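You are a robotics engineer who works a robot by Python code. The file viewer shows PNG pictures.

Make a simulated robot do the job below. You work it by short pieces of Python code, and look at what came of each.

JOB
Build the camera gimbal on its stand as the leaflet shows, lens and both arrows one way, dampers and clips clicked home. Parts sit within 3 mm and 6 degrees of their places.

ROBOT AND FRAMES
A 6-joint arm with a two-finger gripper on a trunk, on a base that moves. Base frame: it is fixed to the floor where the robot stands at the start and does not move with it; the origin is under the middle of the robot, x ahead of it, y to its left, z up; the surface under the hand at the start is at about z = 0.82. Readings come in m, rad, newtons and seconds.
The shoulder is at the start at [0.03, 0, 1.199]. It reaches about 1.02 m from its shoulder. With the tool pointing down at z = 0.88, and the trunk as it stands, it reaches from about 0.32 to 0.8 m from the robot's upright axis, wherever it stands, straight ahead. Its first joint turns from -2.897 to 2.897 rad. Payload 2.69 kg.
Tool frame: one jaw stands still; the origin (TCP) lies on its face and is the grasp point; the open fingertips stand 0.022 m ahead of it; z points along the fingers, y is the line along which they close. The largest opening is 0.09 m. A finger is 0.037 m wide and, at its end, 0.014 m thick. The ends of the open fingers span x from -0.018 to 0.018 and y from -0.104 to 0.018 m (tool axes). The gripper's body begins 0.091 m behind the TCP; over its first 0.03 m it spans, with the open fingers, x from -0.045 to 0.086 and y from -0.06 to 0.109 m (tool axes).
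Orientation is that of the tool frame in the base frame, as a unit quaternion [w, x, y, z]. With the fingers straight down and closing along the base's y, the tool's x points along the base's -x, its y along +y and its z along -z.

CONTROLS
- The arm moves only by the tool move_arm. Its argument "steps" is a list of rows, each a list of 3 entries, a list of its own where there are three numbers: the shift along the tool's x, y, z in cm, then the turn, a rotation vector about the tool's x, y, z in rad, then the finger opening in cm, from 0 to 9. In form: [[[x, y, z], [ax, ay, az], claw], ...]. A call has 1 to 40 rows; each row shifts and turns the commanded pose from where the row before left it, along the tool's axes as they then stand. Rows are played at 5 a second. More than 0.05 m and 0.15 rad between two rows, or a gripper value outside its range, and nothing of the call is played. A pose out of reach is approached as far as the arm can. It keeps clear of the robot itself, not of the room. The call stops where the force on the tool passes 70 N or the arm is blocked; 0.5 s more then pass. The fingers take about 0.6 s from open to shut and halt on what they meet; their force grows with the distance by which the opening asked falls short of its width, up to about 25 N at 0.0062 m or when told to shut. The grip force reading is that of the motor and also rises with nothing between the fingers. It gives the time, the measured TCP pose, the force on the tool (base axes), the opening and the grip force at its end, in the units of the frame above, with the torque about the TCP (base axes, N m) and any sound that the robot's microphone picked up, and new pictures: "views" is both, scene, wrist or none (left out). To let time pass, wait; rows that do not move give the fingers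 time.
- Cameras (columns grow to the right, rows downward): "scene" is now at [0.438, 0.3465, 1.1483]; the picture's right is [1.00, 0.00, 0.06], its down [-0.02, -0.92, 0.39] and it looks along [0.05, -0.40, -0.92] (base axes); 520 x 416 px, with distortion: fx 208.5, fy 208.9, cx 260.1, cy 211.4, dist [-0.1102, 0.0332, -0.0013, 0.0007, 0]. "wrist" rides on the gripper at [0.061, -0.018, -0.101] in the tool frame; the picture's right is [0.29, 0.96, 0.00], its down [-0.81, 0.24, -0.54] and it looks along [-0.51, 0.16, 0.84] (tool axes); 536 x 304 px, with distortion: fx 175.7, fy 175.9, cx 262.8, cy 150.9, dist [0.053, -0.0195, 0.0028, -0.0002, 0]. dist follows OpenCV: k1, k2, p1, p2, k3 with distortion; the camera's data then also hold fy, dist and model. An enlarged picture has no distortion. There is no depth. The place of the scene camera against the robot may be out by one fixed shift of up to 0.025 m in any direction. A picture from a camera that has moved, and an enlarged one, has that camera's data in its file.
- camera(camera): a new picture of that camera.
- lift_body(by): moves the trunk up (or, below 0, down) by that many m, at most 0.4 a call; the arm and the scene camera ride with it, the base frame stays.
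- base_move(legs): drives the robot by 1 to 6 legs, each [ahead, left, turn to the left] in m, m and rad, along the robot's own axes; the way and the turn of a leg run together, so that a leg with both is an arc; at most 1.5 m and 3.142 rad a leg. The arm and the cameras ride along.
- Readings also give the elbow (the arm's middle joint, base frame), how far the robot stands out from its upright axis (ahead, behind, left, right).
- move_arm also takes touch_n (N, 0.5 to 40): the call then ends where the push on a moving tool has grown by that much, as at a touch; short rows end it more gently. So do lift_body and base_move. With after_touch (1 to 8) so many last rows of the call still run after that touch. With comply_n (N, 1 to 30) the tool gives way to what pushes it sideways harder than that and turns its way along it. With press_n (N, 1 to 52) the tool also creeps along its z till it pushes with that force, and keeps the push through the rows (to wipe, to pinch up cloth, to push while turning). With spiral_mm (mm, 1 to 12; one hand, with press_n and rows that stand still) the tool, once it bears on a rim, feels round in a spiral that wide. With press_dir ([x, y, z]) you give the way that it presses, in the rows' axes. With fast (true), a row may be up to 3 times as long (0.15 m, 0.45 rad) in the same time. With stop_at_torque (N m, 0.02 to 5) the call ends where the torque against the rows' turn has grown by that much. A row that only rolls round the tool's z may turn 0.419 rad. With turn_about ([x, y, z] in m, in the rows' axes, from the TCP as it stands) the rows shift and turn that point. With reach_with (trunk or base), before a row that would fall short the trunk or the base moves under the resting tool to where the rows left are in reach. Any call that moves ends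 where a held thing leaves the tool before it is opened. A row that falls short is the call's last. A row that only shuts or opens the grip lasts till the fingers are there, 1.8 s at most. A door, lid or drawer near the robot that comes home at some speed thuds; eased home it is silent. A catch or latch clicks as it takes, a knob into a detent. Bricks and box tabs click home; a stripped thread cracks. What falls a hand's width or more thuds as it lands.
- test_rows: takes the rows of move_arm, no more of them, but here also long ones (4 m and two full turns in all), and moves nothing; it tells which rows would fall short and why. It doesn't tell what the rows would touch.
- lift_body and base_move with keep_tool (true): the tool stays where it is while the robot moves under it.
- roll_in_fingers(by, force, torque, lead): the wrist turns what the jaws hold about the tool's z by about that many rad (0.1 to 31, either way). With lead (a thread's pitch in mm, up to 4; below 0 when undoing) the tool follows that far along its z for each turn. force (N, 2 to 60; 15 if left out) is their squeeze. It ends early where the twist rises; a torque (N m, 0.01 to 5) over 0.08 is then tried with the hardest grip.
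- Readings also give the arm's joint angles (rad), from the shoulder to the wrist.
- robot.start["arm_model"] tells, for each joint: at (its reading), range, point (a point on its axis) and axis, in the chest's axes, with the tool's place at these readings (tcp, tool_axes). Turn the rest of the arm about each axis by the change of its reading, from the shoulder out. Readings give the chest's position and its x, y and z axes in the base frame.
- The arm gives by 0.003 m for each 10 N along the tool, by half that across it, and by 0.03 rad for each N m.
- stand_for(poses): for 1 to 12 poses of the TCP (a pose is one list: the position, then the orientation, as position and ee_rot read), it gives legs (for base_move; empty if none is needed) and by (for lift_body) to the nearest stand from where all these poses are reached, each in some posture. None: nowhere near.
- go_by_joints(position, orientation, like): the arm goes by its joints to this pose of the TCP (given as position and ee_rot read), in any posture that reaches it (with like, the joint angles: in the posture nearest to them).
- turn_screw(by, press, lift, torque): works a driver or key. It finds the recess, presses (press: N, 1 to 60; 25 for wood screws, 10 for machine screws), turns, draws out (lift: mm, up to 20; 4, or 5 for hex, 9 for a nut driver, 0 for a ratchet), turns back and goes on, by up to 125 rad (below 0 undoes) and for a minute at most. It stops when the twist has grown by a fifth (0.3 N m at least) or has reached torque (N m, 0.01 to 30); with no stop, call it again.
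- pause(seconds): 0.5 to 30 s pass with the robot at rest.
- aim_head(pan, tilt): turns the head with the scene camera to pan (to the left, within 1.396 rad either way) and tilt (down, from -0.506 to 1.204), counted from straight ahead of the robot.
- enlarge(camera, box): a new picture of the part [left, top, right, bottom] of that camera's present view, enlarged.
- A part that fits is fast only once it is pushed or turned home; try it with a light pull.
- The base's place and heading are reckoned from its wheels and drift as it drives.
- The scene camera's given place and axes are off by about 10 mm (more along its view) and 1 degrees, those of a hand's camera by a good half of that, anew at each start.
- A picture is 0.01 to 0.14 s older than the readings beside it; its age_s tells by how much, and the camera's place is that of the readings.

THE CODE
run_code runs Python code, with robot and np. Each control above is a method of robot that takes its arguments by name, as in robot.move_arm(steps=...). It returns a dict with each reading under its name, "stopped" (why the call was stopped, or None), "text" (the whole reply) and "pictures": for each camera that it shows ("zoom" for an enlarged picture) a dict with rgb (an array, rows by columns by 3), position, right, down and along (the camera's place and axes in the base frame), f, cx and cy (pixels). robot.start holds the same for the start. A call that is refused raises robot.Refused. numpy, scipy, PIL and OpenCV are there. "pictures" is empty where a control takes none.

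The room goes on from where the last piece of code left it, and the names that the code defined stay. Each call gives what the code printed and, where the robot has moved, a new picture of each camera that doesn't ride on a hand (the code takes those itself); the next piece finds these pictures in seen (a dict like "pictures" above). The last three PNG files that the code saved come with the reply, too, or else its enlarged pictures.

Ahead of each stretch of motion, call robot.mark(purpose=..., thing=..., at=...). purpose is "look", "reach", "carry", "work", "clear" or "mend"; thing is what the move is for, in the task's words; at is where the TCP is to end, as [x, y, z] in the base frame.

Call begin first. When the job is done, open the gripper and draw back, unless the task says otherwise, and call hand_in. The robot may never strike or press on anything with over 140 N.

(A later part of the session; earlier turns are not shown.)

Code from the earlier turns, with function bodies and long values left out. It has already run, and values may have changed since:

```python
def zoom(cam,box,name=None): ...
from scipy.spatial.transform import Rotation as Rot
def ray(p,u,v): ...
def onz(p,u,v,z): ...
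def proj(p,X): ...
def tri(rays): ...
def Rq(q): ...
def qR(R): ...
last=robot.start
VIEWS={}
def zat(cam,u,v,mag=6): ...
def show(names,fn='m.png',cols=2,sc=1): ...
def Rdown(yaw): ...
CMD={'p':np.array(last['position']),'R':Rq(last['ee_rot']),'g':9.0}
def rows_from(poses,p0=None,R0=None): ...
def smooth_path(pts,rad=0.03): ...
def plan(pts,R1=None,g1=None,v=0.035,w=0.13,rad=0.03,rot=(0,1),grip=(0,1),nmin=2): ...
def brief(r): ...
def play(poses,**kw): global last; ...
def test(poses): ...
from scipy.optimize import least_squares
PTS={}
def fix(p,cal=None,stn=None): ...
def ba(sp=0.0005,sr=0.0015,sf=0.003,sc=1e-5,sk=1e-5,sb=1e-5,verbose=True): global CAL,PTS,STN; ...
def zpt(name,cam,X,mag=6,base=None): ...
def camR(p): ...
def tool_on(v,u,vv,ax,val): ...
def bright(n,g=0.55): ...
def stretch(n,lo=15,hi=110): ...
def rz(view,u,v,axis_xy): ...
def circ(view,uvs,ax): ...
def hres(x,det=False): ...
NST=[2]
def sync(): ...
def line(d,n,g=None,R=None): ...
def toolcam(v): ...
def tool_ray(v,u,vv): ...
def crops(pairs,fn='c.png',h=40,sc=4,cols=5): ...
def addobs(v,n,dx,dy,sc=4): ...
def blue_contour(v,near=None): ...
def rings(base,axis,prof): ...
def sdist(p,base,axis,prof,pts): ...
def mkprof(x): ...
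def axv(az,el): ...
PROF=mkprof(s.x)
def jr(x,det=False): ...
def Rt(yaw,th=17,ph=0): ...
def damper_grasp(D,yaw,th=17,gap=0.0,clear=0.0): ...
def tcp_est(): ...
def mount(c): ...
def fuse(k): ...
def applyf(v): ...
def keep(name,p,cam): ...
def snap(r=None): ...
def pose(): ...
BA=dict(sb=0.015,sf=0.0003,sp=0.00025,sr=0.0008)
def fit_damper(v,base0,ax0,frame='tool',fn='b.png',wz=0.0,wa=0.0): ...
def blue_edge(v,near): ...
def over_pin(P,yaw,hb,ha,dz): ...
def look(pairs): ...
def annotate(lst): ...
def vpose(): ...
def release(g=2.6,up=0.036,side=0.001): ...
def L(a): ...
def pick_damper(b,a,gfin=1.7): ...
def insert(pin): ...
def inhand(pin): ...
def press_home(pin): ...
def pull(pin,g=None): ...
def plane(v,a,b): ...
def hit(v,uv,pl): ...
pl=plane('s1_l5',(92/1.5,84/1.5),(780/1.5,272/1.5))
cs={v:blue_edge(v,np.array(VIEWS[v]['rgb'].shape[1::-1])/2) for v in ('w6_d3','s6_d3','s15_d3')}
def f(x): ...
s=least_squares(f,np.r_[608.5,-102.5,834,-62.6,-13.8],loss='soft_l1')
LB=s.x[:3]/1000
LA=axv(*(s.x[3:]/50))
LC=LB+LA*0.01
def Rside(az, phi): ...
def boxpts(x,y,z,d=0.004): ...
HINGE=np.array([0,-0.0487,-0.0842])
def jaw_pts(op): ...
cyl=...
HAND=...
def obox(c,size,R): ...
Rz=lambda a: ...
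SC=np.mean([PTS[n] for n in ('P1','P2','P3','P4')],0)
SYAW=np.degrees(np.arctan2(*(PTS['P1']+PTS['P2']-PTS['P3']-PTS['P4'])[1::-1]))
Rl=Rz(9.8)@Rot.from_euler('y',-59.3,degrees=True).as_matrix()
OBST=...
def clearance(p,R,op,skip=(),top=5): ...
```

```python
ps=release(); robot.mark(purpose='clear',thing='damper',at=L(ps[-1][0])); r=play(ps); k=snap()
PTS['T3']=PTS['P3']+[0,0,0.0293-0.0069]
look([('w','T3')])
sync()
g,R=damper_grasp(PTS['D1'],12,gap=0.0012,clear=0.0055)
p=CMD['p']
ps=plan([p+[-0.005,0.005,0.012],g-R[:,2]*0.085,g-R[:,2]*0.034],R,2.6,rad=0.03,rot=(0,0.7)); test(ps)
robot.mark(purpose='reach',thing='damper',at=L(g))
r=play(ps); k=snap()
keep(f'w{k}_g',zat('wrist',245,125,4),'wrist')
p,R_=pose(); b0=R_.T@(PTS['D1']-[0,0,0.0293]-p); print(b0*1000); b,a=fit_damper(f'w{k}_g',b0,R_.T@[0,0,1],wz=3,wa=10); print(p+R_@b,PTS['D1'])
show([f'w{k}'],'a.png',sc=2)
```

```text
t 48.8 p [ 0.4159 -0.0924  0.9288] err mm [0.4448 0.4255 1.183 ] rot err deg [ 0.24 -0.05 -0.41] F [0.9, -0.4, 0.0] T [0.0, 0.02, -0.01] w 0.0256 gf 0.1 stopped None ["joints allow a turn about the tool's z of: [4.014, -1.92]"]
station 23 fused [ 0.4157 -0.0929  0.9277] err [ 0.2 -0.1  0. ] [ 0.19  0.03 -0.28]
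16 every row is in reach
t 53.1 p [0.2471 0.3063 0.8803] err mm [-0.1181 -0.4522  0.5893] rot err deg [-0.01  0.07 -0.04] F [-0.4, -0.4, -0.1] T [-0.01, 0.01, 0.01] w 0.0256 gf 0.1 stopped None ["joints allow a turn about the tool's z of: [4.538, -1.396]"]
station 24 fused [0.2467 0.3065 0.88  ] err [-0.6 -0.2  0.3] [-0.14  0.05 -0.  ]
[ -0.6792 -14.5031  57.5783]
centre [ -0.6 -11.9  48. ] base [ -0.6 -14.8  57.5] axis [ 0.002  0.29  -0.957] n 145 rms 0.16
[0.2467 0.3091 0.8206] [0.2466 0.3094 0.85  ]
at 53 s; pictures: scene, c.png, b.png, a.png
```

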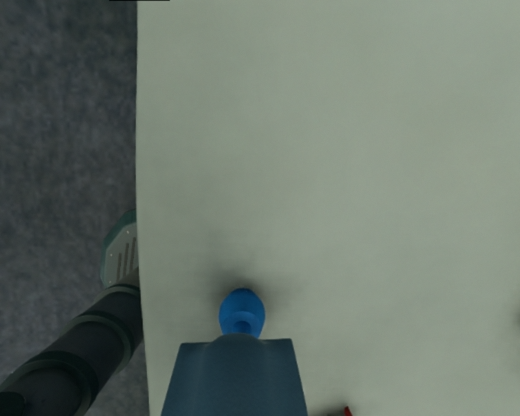

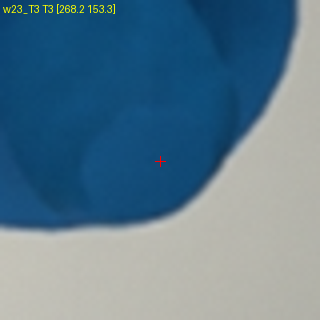

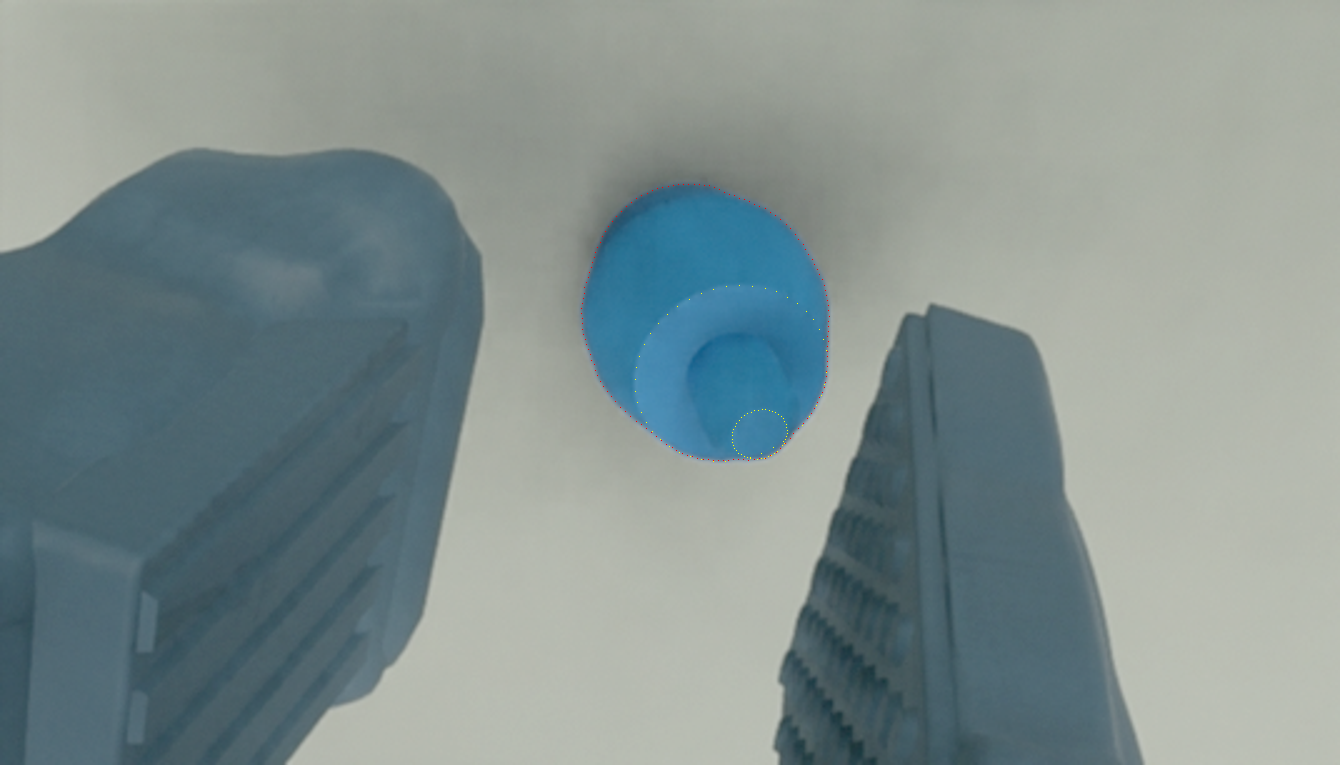

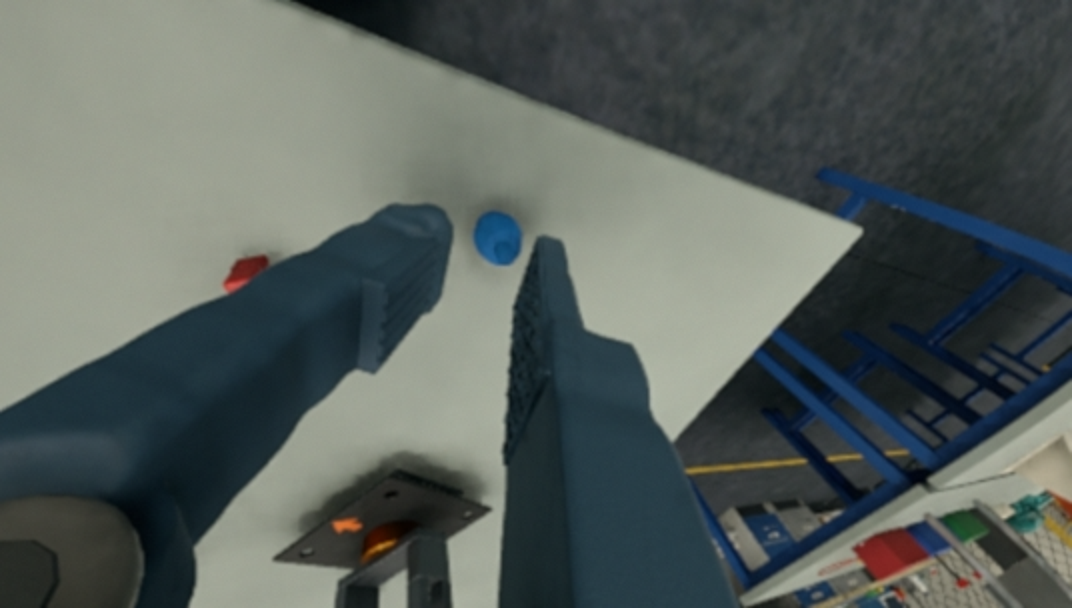

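```python
keep('w24_plate',zat('wrist',192,266,4),'wrist'); show([bright('w24_plate')],'a.png',sc=2.5)
print(clearance(g,R,26))
hb,ha=pick_damper(b,a)
k=NST[0]; keep(f'w{k}_plate',zat('wrist',*proj(fix(f'w{k}'),[0.44,0.36,0.83]),3.6),'wrist'); show([bright(f'w{k}_plate')],'c.png',sc=2.5)
```

```text
[(1.4, 'jaw', 'table'), (5.6, 'finger', 'table'), (36.6, 'jaw', 'c1'), (75.2, 'body', 'c1'), (81.5, 'finger', 'c1')]
t 56.1 p [0.2437 0.3179 0.8435] err mm [-1.9348  0.9445  0.3276] rot err deg [-0.   -0.05 -0.06] F [1.9, -1.0, 5.3] T [-0.03, 0.0, -0.03] w 0.02 gf 11.6 stopped None ['mean force: [0.04, -0.74, 2.8]', "joints allow a turn about the tool's z of: [4.712, -1.222]"]
station 25 fused [0.2439 0.3171 0.8438] err [-1.8  0.1  0.7] [-0.03 -0.09  0.01]
centre [ -0.2 -10.9  10.4] base [ -0.2 -13.9  20. ] axis [ 0.004  0.302 -0.953] n 88 rms 0.17
at 56 s; pictures: scene, a.png, b.png, c.png
```

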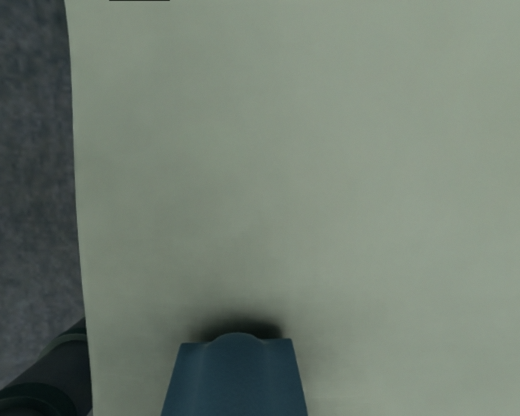

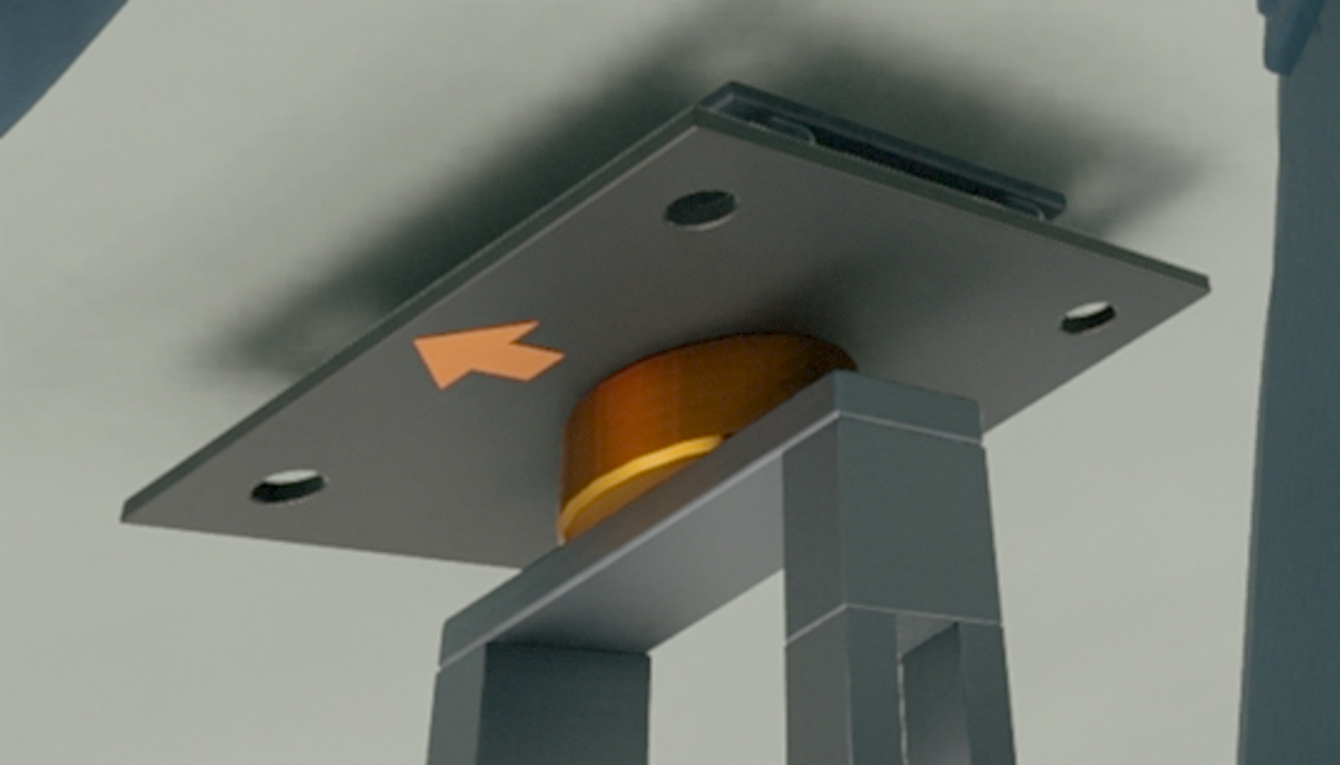

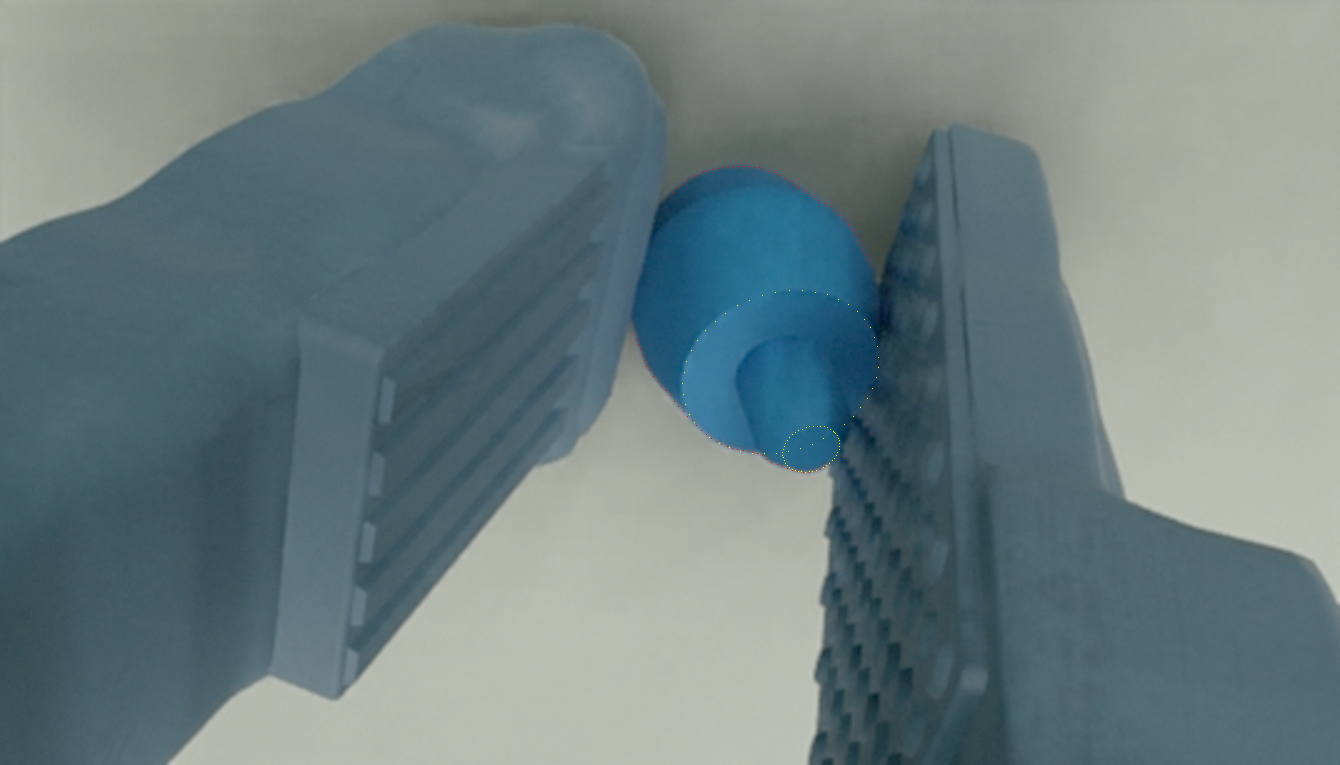

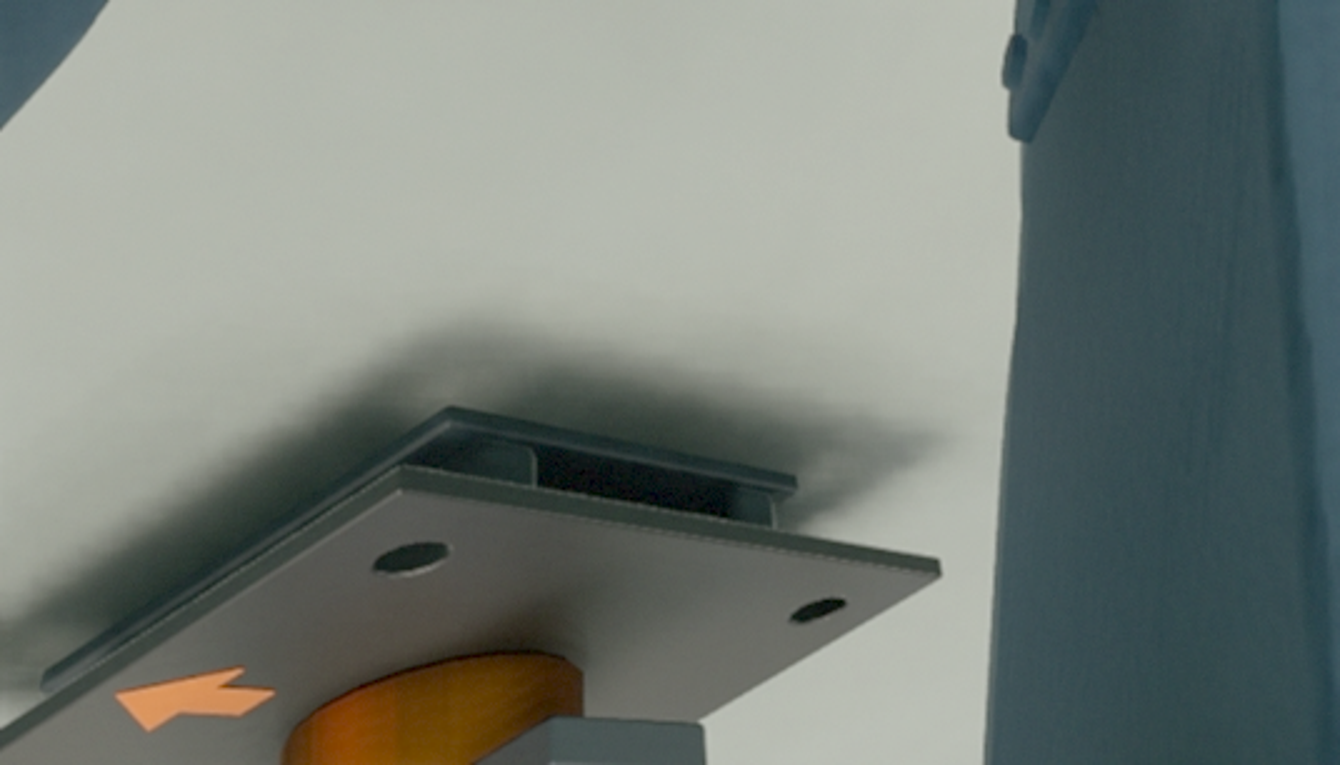

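```python
tgt,R=over_pin(PTS['P1'],10,hb,ha,0.004); print(tgt,clearance(tgt-[0,0,0.011],R,20),clearance(tgt-[0,0,0.008],R,26))
p=CMD['p']
ps=plan([[p[0]+0.003,p[1]-0.006,0.895],[tgt[0]-0.05,tgt[1]+0.07,0.918],[tgt[0],tgt[1],0.916],tgt],R,v=0.03,rad=0.028,rot=(0.3,0.9)); test(ps)
print(min(clearance(q,Q,20,skip=('table','white'))[0] for q,Q,_ in ps))
robot.mark(purpose='carry',thing='damper',at=L(tgt-[0,0,0.011]))
r=play(ps); k=snap()
keep(f'w{k}_g',zat('wrist',235,150,3.2),'wrist')
hb,ha=fit_damper(f'w{k}_g',hb,ha)
show([f'w{k}'],'a.png',sc=2)
look([('s','B1'),('s','B4'),('s','P4'),('s','W1'),('w','T2'),('w','B1'),('w','B2'),('w','btn')])
p,R=pose(); print((p+R@hb-PTS['P1'])*1000,R@ha)
```

```text
[0.4756 0.0065 0.8988] [(0.5, 'jaw', 'white'), (2.2, 'finger', 'white'), (15.6, 'jaw', 'T2'), (35.6, 'jaw', 'sbase'), (37.3, 'finger', 'sbase')] [(0.7, 'jaw', 'white'), (5.2, 'finger', 'white'), (13.8, 'jaw', 'T2'), (35.8, 'jaw', 'sbase'), (40.3, 'finger', 'sbase')]
18 every row is in reach
(21.4, 'jaw', 'T2')
t 60.5 p [0.4753 0.0078 0.8992] err mm [-0.3206  1.3426  0.3766] rot err deg [-0.15 -0.01 -0.1 ] F [-0.6, 0.2, -0.6] T [-0.01, -0.02, -0.02] w 0.02 gf 11.0 stopped None ["joints allow a turn about the tool's z of: [3.84, -2.094]"]
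station 26 fused [0.4754 0.0067 0.8988] err [-0.2  0.3 -0.1] [-0.08  0.07 -0.05]
centre [ -0.4 -10.9  10.6] base [ -0.4 -13.9  20.2] axis [ 0.002  0.299 -0.954] n 66 rms 0.22
Traceback (most recent call last):
  File "code50", line 11, in <module>
    look([('s','B1'),('s','B4'),('s','P4'),('s','W1'),('w','T2'),('w','B1'),('w','B2'),('w','btn')])
    ~~~~^^^^^^^^^^^^^^^^^^^^^^^^^^^^^^^^^^^^^^^^^^^^^^^^^^^^^^^^^^^^^^^^^^^^^^^^^^^^^^^^^^^^^^^^^^^^
  File "code36", line 5, in look
    v=f'{c}{k}_{n}'; zpt(v,'scene' if c=='s' else 'wrist',PTS[n]); out.append((v,n))
                                                          ~~~^^^
KeyError: 'T2'
at 61 s; pictures: scene, b.png, a.png
```

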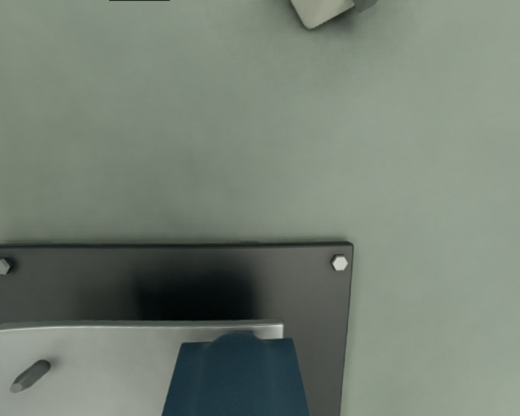

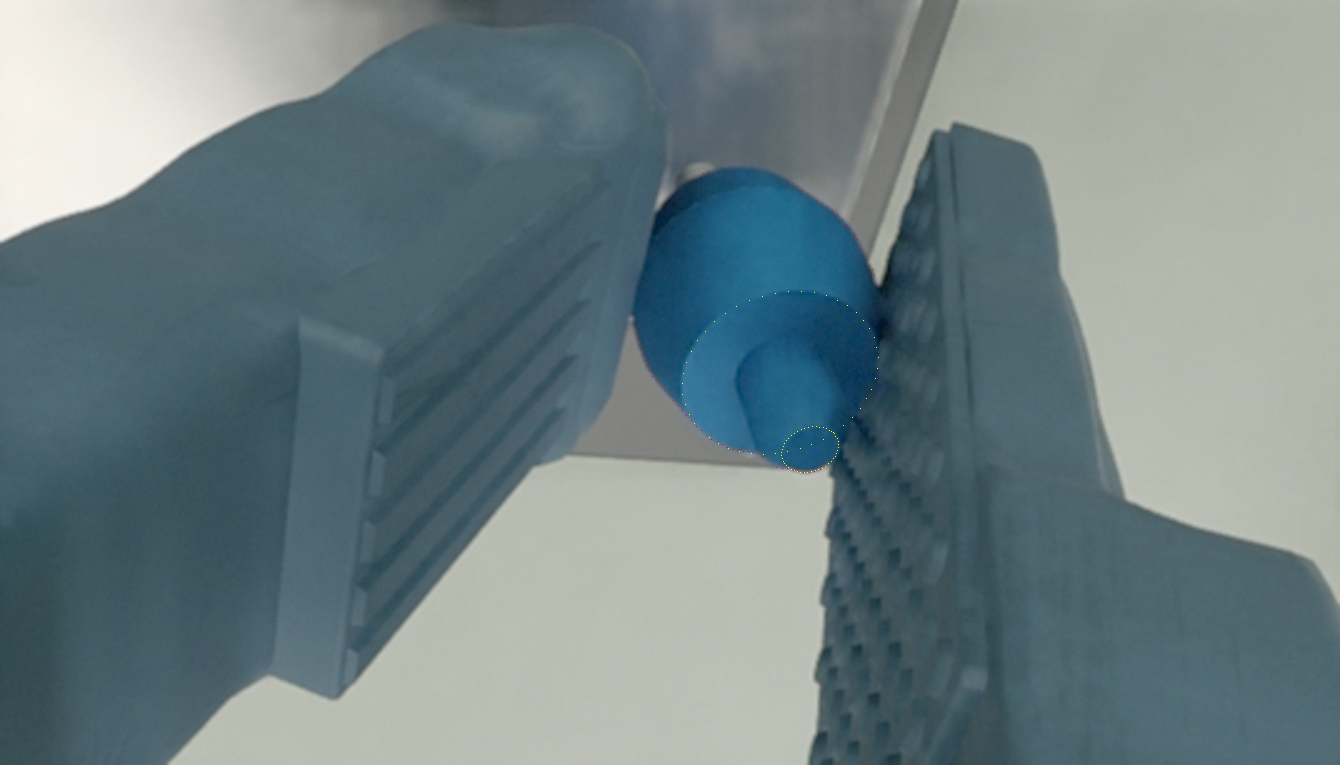

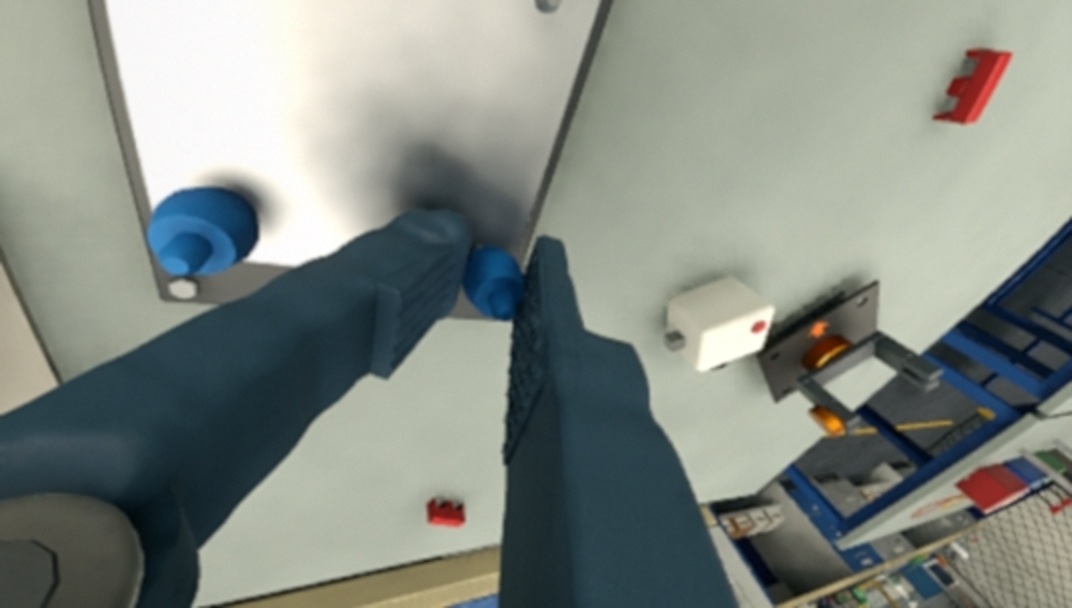

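```python
PTS['T2']=PTS['P2']+[0,0,0.0224]
look([('s','B1'),('s','P4'),('w','T2'),('w','B2'),('w','btn')])
keep('w26_c1',zat('wrist',486,44,5),'wrist');keep('w26_cam',zat('wrist',361,162,5.5),'wrist');keep('w26_yoke',zat('wrist',425,180,3.6),'wrist');keep('w26_c2',zat('wrist',223,256,6),'wrist')
p,R=pose(); print((p+R@hb-PTS['P1'])*1000,R@ha)
```

```text
[-0.0897  0.3655  3.775 ] [ 0.0037 -0.0018  1.    ]
at 61 s; pictures: c.png
```

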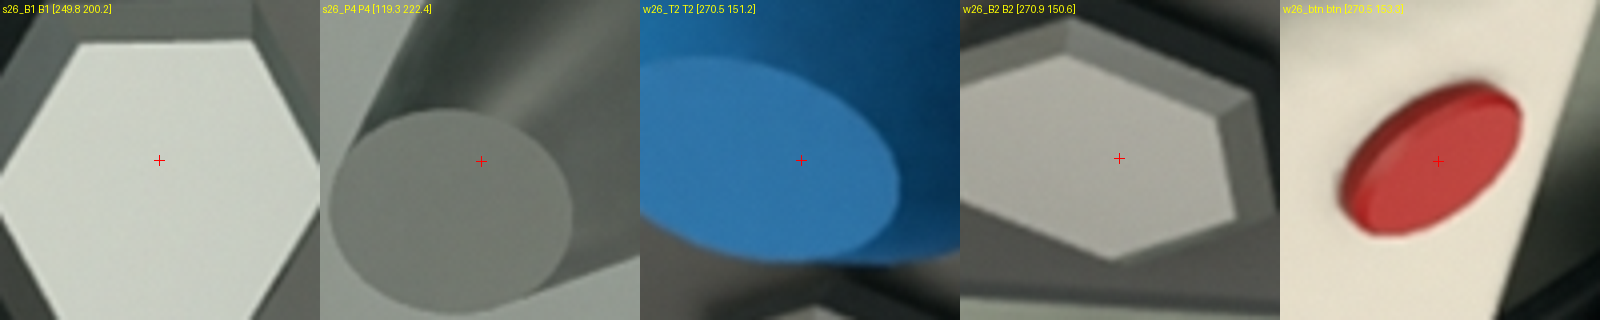

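```python
annotate([('s','B1',2,29),('s','P4',-29,50),('w','B2',-32,0),('w','btn',2,2)])
ba(verbose=False,**BA)
def seat(pin):
    e=insert(pin)
    if e[2]<-5:
        if 'snap' not in last['text']:
            q=CMD['p']; play([(q-[0,0,d/1000],CMD['R'],CMD['g']) for d in (0.8,1.6,2.2)],touch_n=8); inhand(pin)
        if 'snap' in last['text']: pull(pin)
seat('P1')
```

```text
cost 72.7 rms 0.7 []
scene [0.3, -1.3, 11.5, 2.3, 14.0, -5.5, 0.1, -0.0, -0.0, -0.0, -7.2, 7.5, -2.6] +- [0.3, 0.3, 0.5, 0.7, 0.6, 0.8, 0.3, 0.0, 0.0, 0.0, 0.1, 0.1, 0.3]
wrist [1.6, -1.8, 7.2, -6.7, -6.0, -7.5, -0.1, 0.0, -0.0, -0.0, 0.0, -0.0, 0.0] +- [0.3, 0.4, 0.6, 0.7, 0.7, 0.8, 0.3, 0.0, 0.0, 0.0, 0.0, 0.0, 0.0]
(0.0, 'f') [ 0.08 -0.19  0.04 -0.72 -0.49 -0.08]
(3.5, 'f') [ 0.03  0.03  0.54  0.35 -1.08  0.13]
(6.2, 'f') [-0.09 -0.19  0.27 -0.14  0.11  0.05]
(8.0, 'f') [-0.28 -0.21 -0.22  0.02  0.01 -0.04]
(14.6, 'f') [ 0.32  0.27 -0.45 -0.25  0.08 -0.38]
(19.0, 'f') [-0.01  0.13  0.14 -0.14  0.26 -0.14]
(28.1, 'f') [-0.18 -0.45 -0.05  0.05  0.25  0.05]
(42.7, 'f') [ 0.07  0.2   0.04 -0.11 -0.07  0.39]
(60.5, 'f') [ 0.06  0.41 -0.27  0.15  0.31  0.29]
offset [-0.0532  0.8453  3.7952]
t 62.3 p [0.4757 0.0056 0.8891] err mm [ 0.0262 -0.0121  1.0718] rot err deg [-0.15 -0.01 -0.1 ] F [0.6, -0.1, 1.1] T [-0.05, -0.02, 0.01] w 0.02 gf 11.1 stopped None ["joints allow a turn about the tool's z of: [3.84, -2.094]"]
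station 27 fused [0.4755 0.0061 0.8892] err [-0.1  0.5  1.2] [-0.11  0.05 -0.  ]
centre [ -0.2 -10.9  10.7] base [ -0.3 -13.8  20.2] axis [ 0.006  0.294 -0.956] n 50 rms 0.16
[-0.1534 -0.1824 -5.4872] [ 0.0003 -0.007   1.    ]
t 63.1 p [0.4742 0.0067 0.8874] err mm [-1.4738  1.0879  1.5718] rot err deg [-0.15  0.08  0.03] F [1.0, -1.8, 5.1] T [-0.03, -0.04, 0.04] w 0.02 gf 11.5 stopped None ["joints allow a turn about the tool's z of: [3.84, -2.094]", 'heard: snap']
station 28 fused [0.4748 0.0063 0.8876] err [-0.8  0.7  1.8] [-0.13  0.02  0.07]
centre [ -0.3 -10.8  10.7] base [ -0.4 -13.8  20.2] axis [ 0.011  0.294 -0.956] n 47 rms 0.25
[-0.7132  0.0599 -7.0734] [-0.0057 -0.0075  1.    ]
t 64.2 p [0.4742 0.0068 0.8874] err mm [-1.4738  1.1879 -1.4397] rot err deg [-0.16  0.1  -0.08] F [0.5, -2.4, -2.6] T [-0.06, -0.01, 0.02] w 0.02 gf 11.4 stopped None ['mean force: [0.39, -1.74, -2.66]', "joints allow a turn about the tool's z of: [3.84, -2.094]"]
station 29 fused [0.4749 0.0064 0.8877] err [-0.8  0.7 -1.2] [-0.15  0.08  0.02]
centre [ -0.3 -10.9  10.7] base [ -0.4 -13.8  20.2] axis [ 0.011  0.29  -0.957] n 44 rms 0.26
[-0.7277  0.1091 -7.0646] [-0.0035 -0.0111  0.9999]
at 64 s; pictures: scene, b.png
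```

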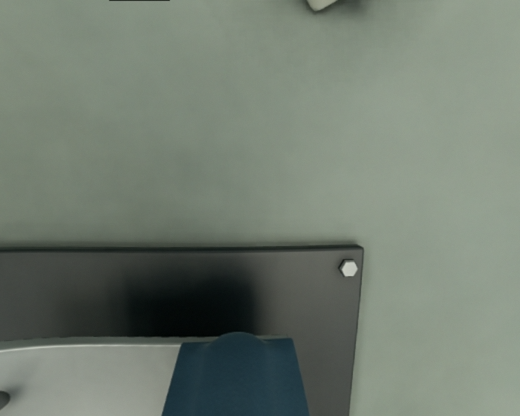

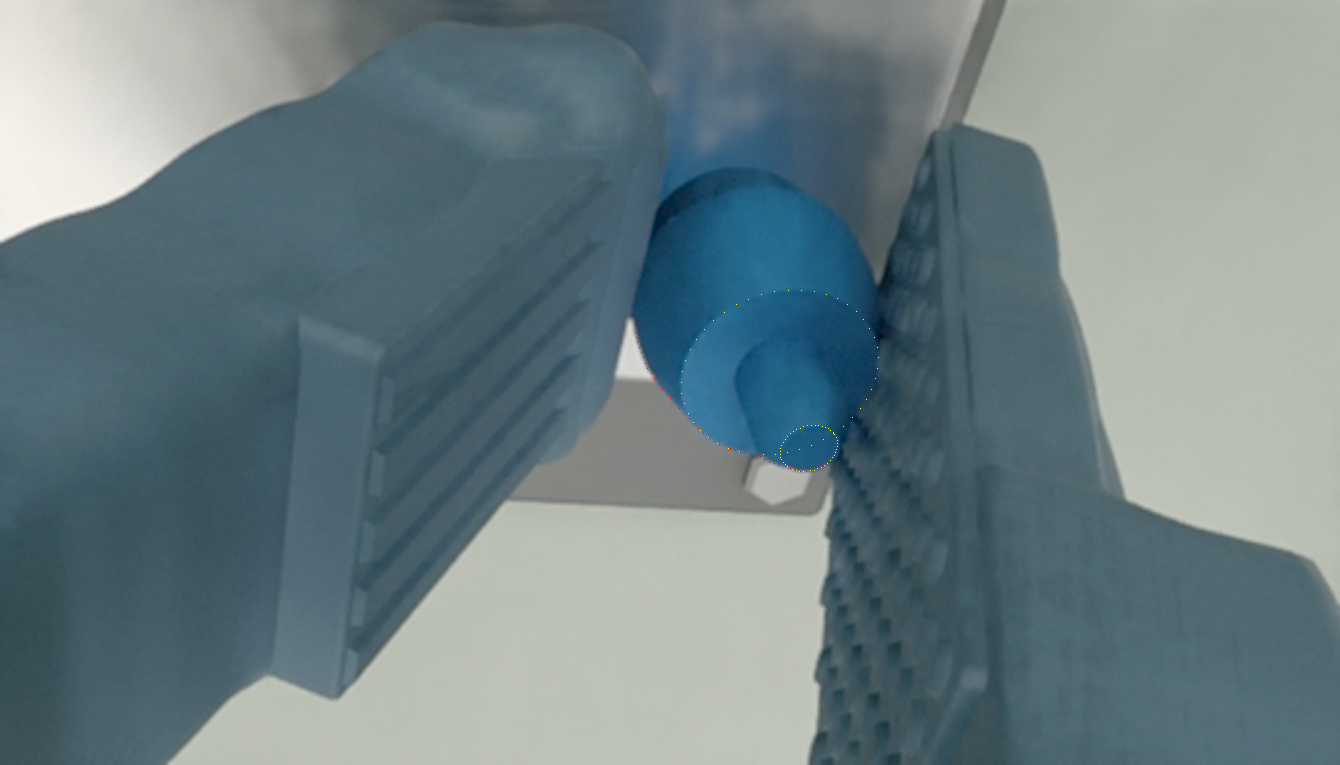

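```python
p,R=CMD['p'],CMD['R']; a_=p+[0,0,0.0012]; b_=a_+R[:,1]*0.0008-R[:,2]*0.003
ps=[(a_,R,2.45),(a_+[0,0,0.0005],R,2.45),(b_,R,2.45)]+[(b_-R[:,2]*0.036*f_,R,2.45) for f_ in (0.3,0.75,1)]
robot.mark(purpose='clear',thing='damper',at=L(ps[-1][0])); r=play(ps); k=snap()
PTS['T1']=PTS['P1']+[0,0,0.0224]; look([('w','T1')])
OBST['T1']=obox([*PTS['P1'][:2],0.8793],[0.02,0.02,0.0295],Rz(SYAW))
sync()
def Rlying(yaw,th,phi,LA):
    R=Rt(yaw,0,0)@Rot.from_euler('x',-th,degrees=True).as_matrix()@Rot.from_euler('y',-phi,degrees=True).as_matrix()
    best=min(np.arange(-15,15,0.05),key=lambda d:abs((Rz(d)@R)[:,1]@LA)); return Rz(best)@R
R=Rlying(-71,12,22,LA); g=LC-R@[0.009,-0.0122,0.014]
hov=g-R[:,2]*0.030
p=CMD['p']
ps=plan([p+[0.02,0.0,0.015],g-R[:,2]*0.10+[0,0.01,0],hov],R,2.45,rad=0.03,rot=(0,0.7),w=0.145); test(ps)
print([clearance(q,Q,25)[0] for q,Q,_ in ps],clearance(g,R,25))
```

```text
t 65.9 p [ 0.4789 -0.0043  0.9279] err mm [1.1753 0.9241 0.4436] rot err deg [-0.16  0.1  -0.08] F [0.2, 0.5, -0.2] T [0.04, 0.0, 0.04] w 0.0251 gf 0.0 stopped None ["joints allow a turn about the tool's z of: [3.84, -2.094]"]
station 30 fused [ 0.4783 -0.0052  0.9278] err [0.6 0.1 0.4] [-0.11  0.13 -0.06]
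19 every row is in reach
[(14.3, 'finger', 'T1'), (18.5, 'finger', 'T1'), (24.2, 'finger', 'T1'), (27.0, 'finger', 'T1'), (29.8, 'jaw', 'T2'), (28.1, 'jaw', 'T2'), (27.5, 'jaw', 'T2'), (29.4, 'jaw', 'T2'), (32.4, 'jaw', 'T2'), (37.0, 'jaw', 'T2'), (42.1, 'jaw', 'T2'), (42.4, 'jaw', 'panel'), (37.4, 'jaw', 'panel'), (31.7, 'jaw', 'panel'), (26.8, 'jaw', 'panel'), (24.0, 'jaw', 'panel'), (21.3, 'jaw', 'panel'), (19.5, 'jaw', 'panel'), (18.9, 'jaw', 'panel')] [(1.4, 'jaw', 'table'), (3.5, 'finger', 'table'), (7.7, 'jaw', 'panel'), (9.7, 'jaw', 'sheet'), (11.0, 'finger', 'sheet')]
at 66 s; pictures: scene, c.png
```

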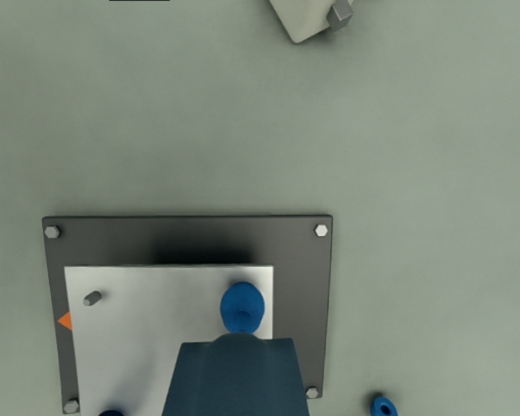

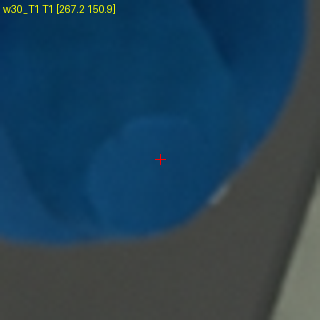

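```python
robot.mark(purpose='mend',thing='fallen damper',at=L(g))
r=play(ps); k=snap()
p,R_=pose()
zpt(f'w{k}_g','wrist',LC,4.5); zpt(f's{k}_g','scene',LC,5)
b0=R_.T@(LB-p); print(b0*1000,R_.T@LA); b,a=fit_damper(f'w{k}_g',b0,R_.T@LA,wz=3); print(p+R_@b,LB)
show([f'w{k}'],'a.png',sc=2); show([f's{k}_g'],'c.png')
```

```text
t 70.2 p [ 0.6119 -0.1003  0.8767] err mm [ 0.3118  2.6199 -0.1711] rot err deg [ 0.12 -0.07 -0.04] F [-0.6, -0.3, 0.2] T [-0.03, 0.03, 0.04] w 0.0251 gf 0.1 stopped None ["joints allow a turn about the tool's z of: [0.349, -5.585]"]
station 31 fused [ 0.6119 -0.1012  0.8769] err [0.3 1.7 0. ] [ 0.17 -0.08  0.07]
[ 15.2371 -13.0324  38.2952] [-0.7883 -0.0011  0.6153]
centre [  8.7 -13.3  44.8] base [ 16.5 -13.1  38.6] axis [-0.785 -0.013  0.619] n 167 rms 0.23
[ 0.6078 -0.1013  0.833 ] [ 0.608  -0.1024  0.8338]
at 70 s; pictures: scene, b.png, a.png, c.png
```

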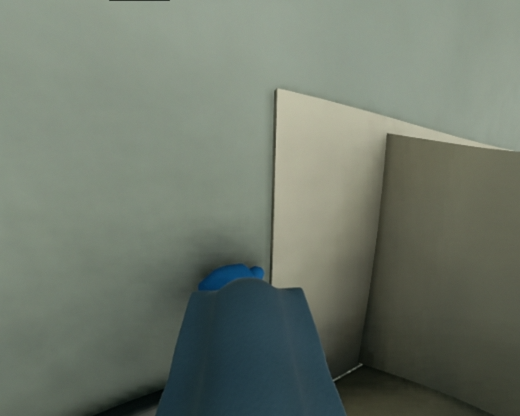

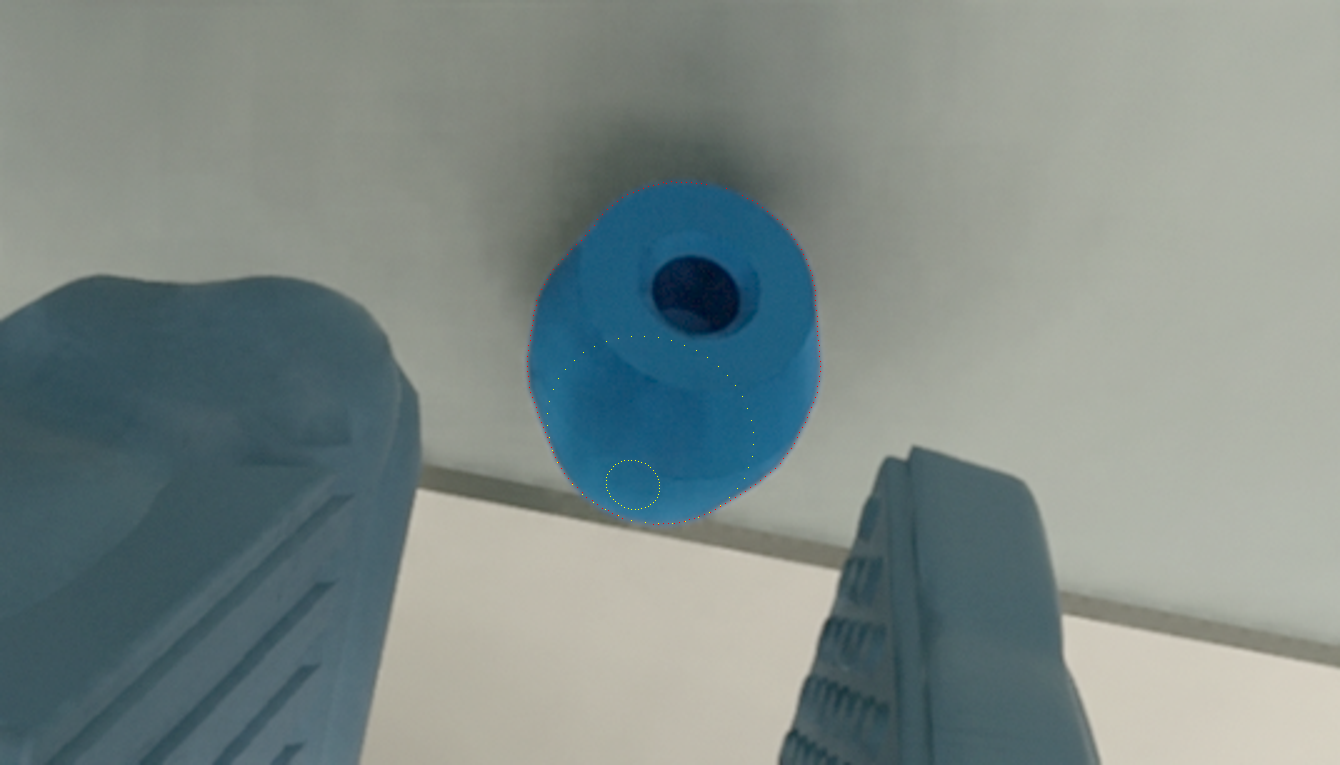

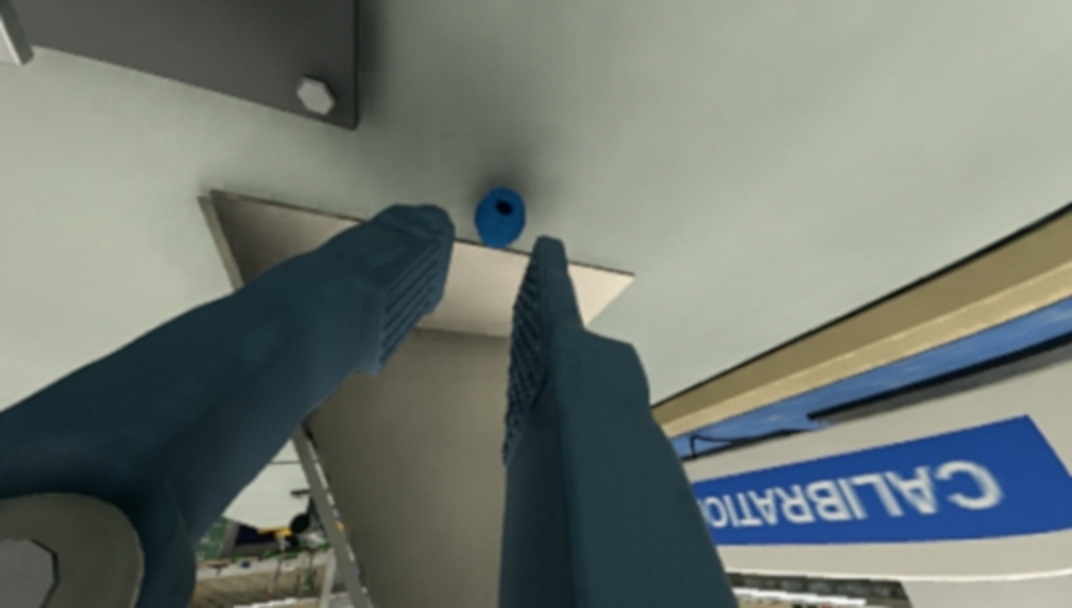

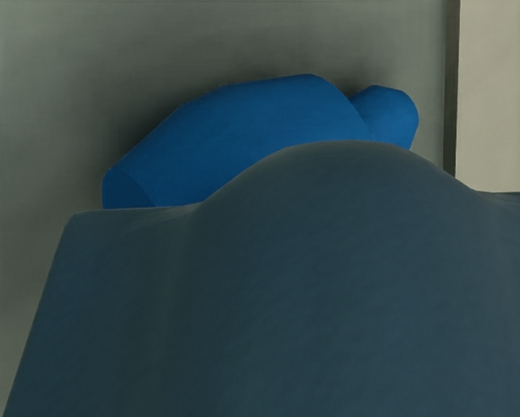

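```python
p,R_=pose(); c=b+a*0.010
q1=CMD['p']+R_@(c-[0.009,-0.0120,0.0145])
ps=plan([q1],None,None,v=0.008)
r=play(ps,touch_n=3); k=snap()
zpt(f'w{k}_g','wrist',LC,3.6)
b,a=fit_damper(f'w{k}_g',np.array([0.009,-0.012,0.0145])-a*0.01,a); p,R_=pose(); print(p+R_@(b+a*.01),LC,clearance(p,R_,25))
```

```text
t 72.3 p [ 0.619  -0.1096  0.8485] err mm [-0.1881  3.227  -0.6983] rot err deg [ 0.19 -0.11  0.14] F [0.1, 1.0, -0.1] T [0.0, 0.03, 0.02] w 0.0251 gf 0.1 stopped None ["joints allow a turn about the tool's z of: [0.349, -5.76]"]
station 32 fused [ 0.6188 -0.1106  0.8491] err [-0.4  2.2 -0.1] [ 0.18 -0.1   0.19]
centre [  9.5 -11.4  14.1] base [ 17.3 -11.2   7.9] axis [-0.784 -0.022  0.62 ] n 38 rms 0.2
[ 0.6104 -0.1093  0.8305] [ 0.6111 -0.1115  0.8311] [(0.8, 'jaw', 'table'), (3.0, 'finger', 'table'), (9.2, 'jaw', 'panel'), (9.6, 'jaw', 'sheet'), (11.1, 'finger', 'sheet')]
at 72 s; pictures: scene, b.png
```

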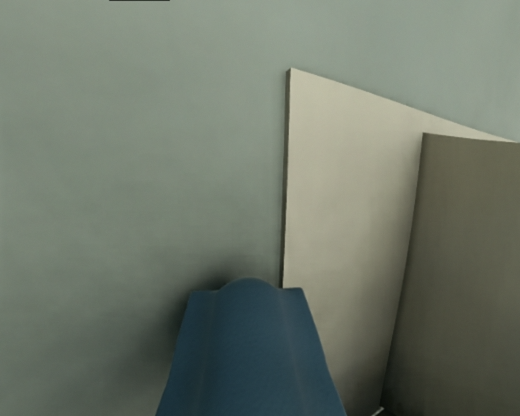

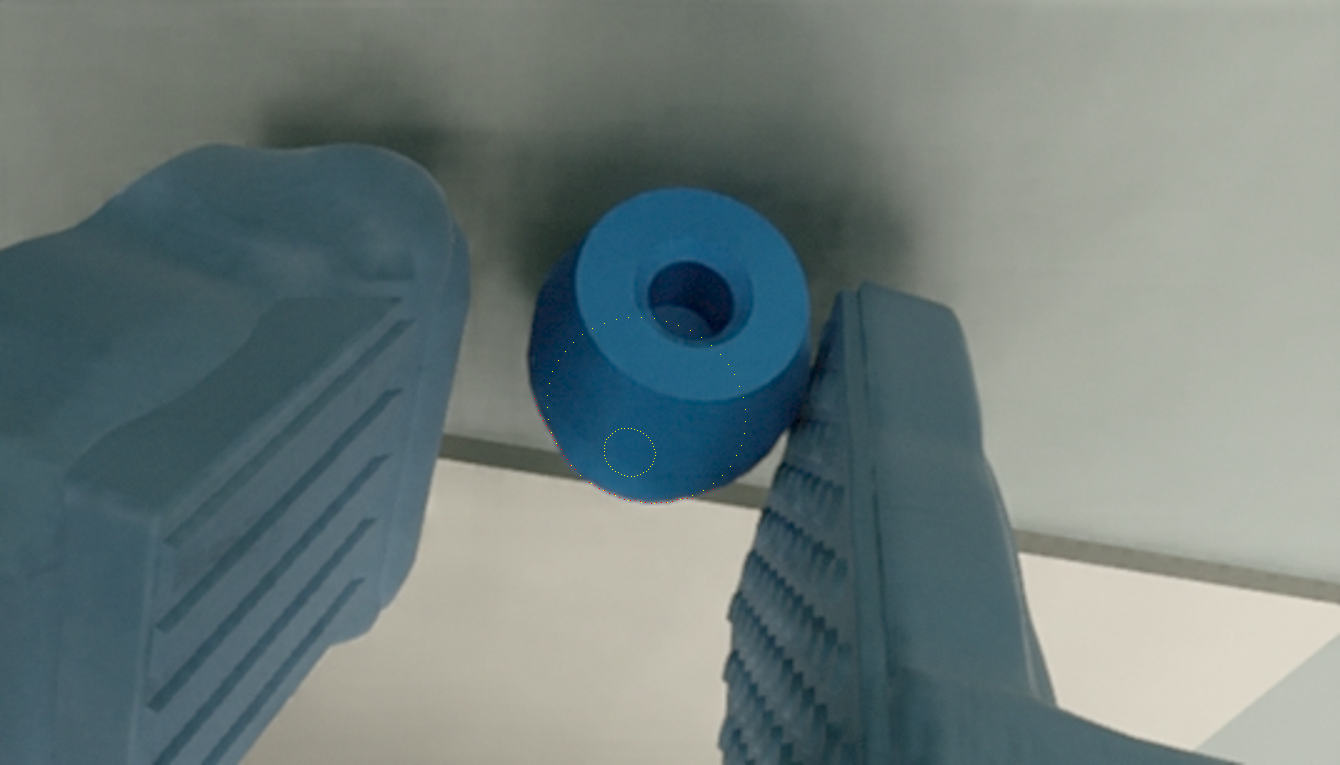

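```python
q=CMD['p']; Rc=CMD['R']; d=R_@np.array([0.0003,-0.0004,0.0036])
r=play([(q,Rc,2.15)]+[(q+d*f_,Rc,2.15) for f_ in (0.2,0.45,0.7,0.85,1.0)],touch_n=3); k=snap()
zpt(f'w{k}_g','wrist',LC,3.6)
b,a=fit_damper(f'w{k}_g',np.array([0.009,-0.011,0.011])-a*0.01,a,wa=3); p,R_=pose(); print(p+R_@(b+a*.01),LC,clearance(p,R_,21.5))
```

```text
t 74.0 p [ 0.6206 -0.1125  0.8466] err mm [0.802  1.2582 0.8616] rot err deg [ 0.19 -0.11  0.14] F [0.0, 0.2, -0.2] T [0.0, 0.01, 0.01] w 0.0221 gf 0.0 stopped None ["joints allow a turn about the tool's z of: [0.349, -5.76]"]
station 33 fused [ 0.6204 -0.1121  0.8466] err [0.6 1.6 0.9] [ 0.19 -0.05  0.13]
centre [  8.8 -11.5  11.9] base [ 16.7 -11.3   5.7] axis [-0.784 -0.022  0.62 ] n 32 rms 0.17
[ 0.6114 -0.1107  0.8302] [ 0.6111 -0.1115  0.8311] [(-0.3, 'jaw', 'table'), (0.5, 'finger', 'table'), (7.4, 'jaw', 'panel'), (8.1, 'finger', 'sheet'), (8.1, 'jaw', 'sheet')]
at 74 s; pictures: scene, b.png
```

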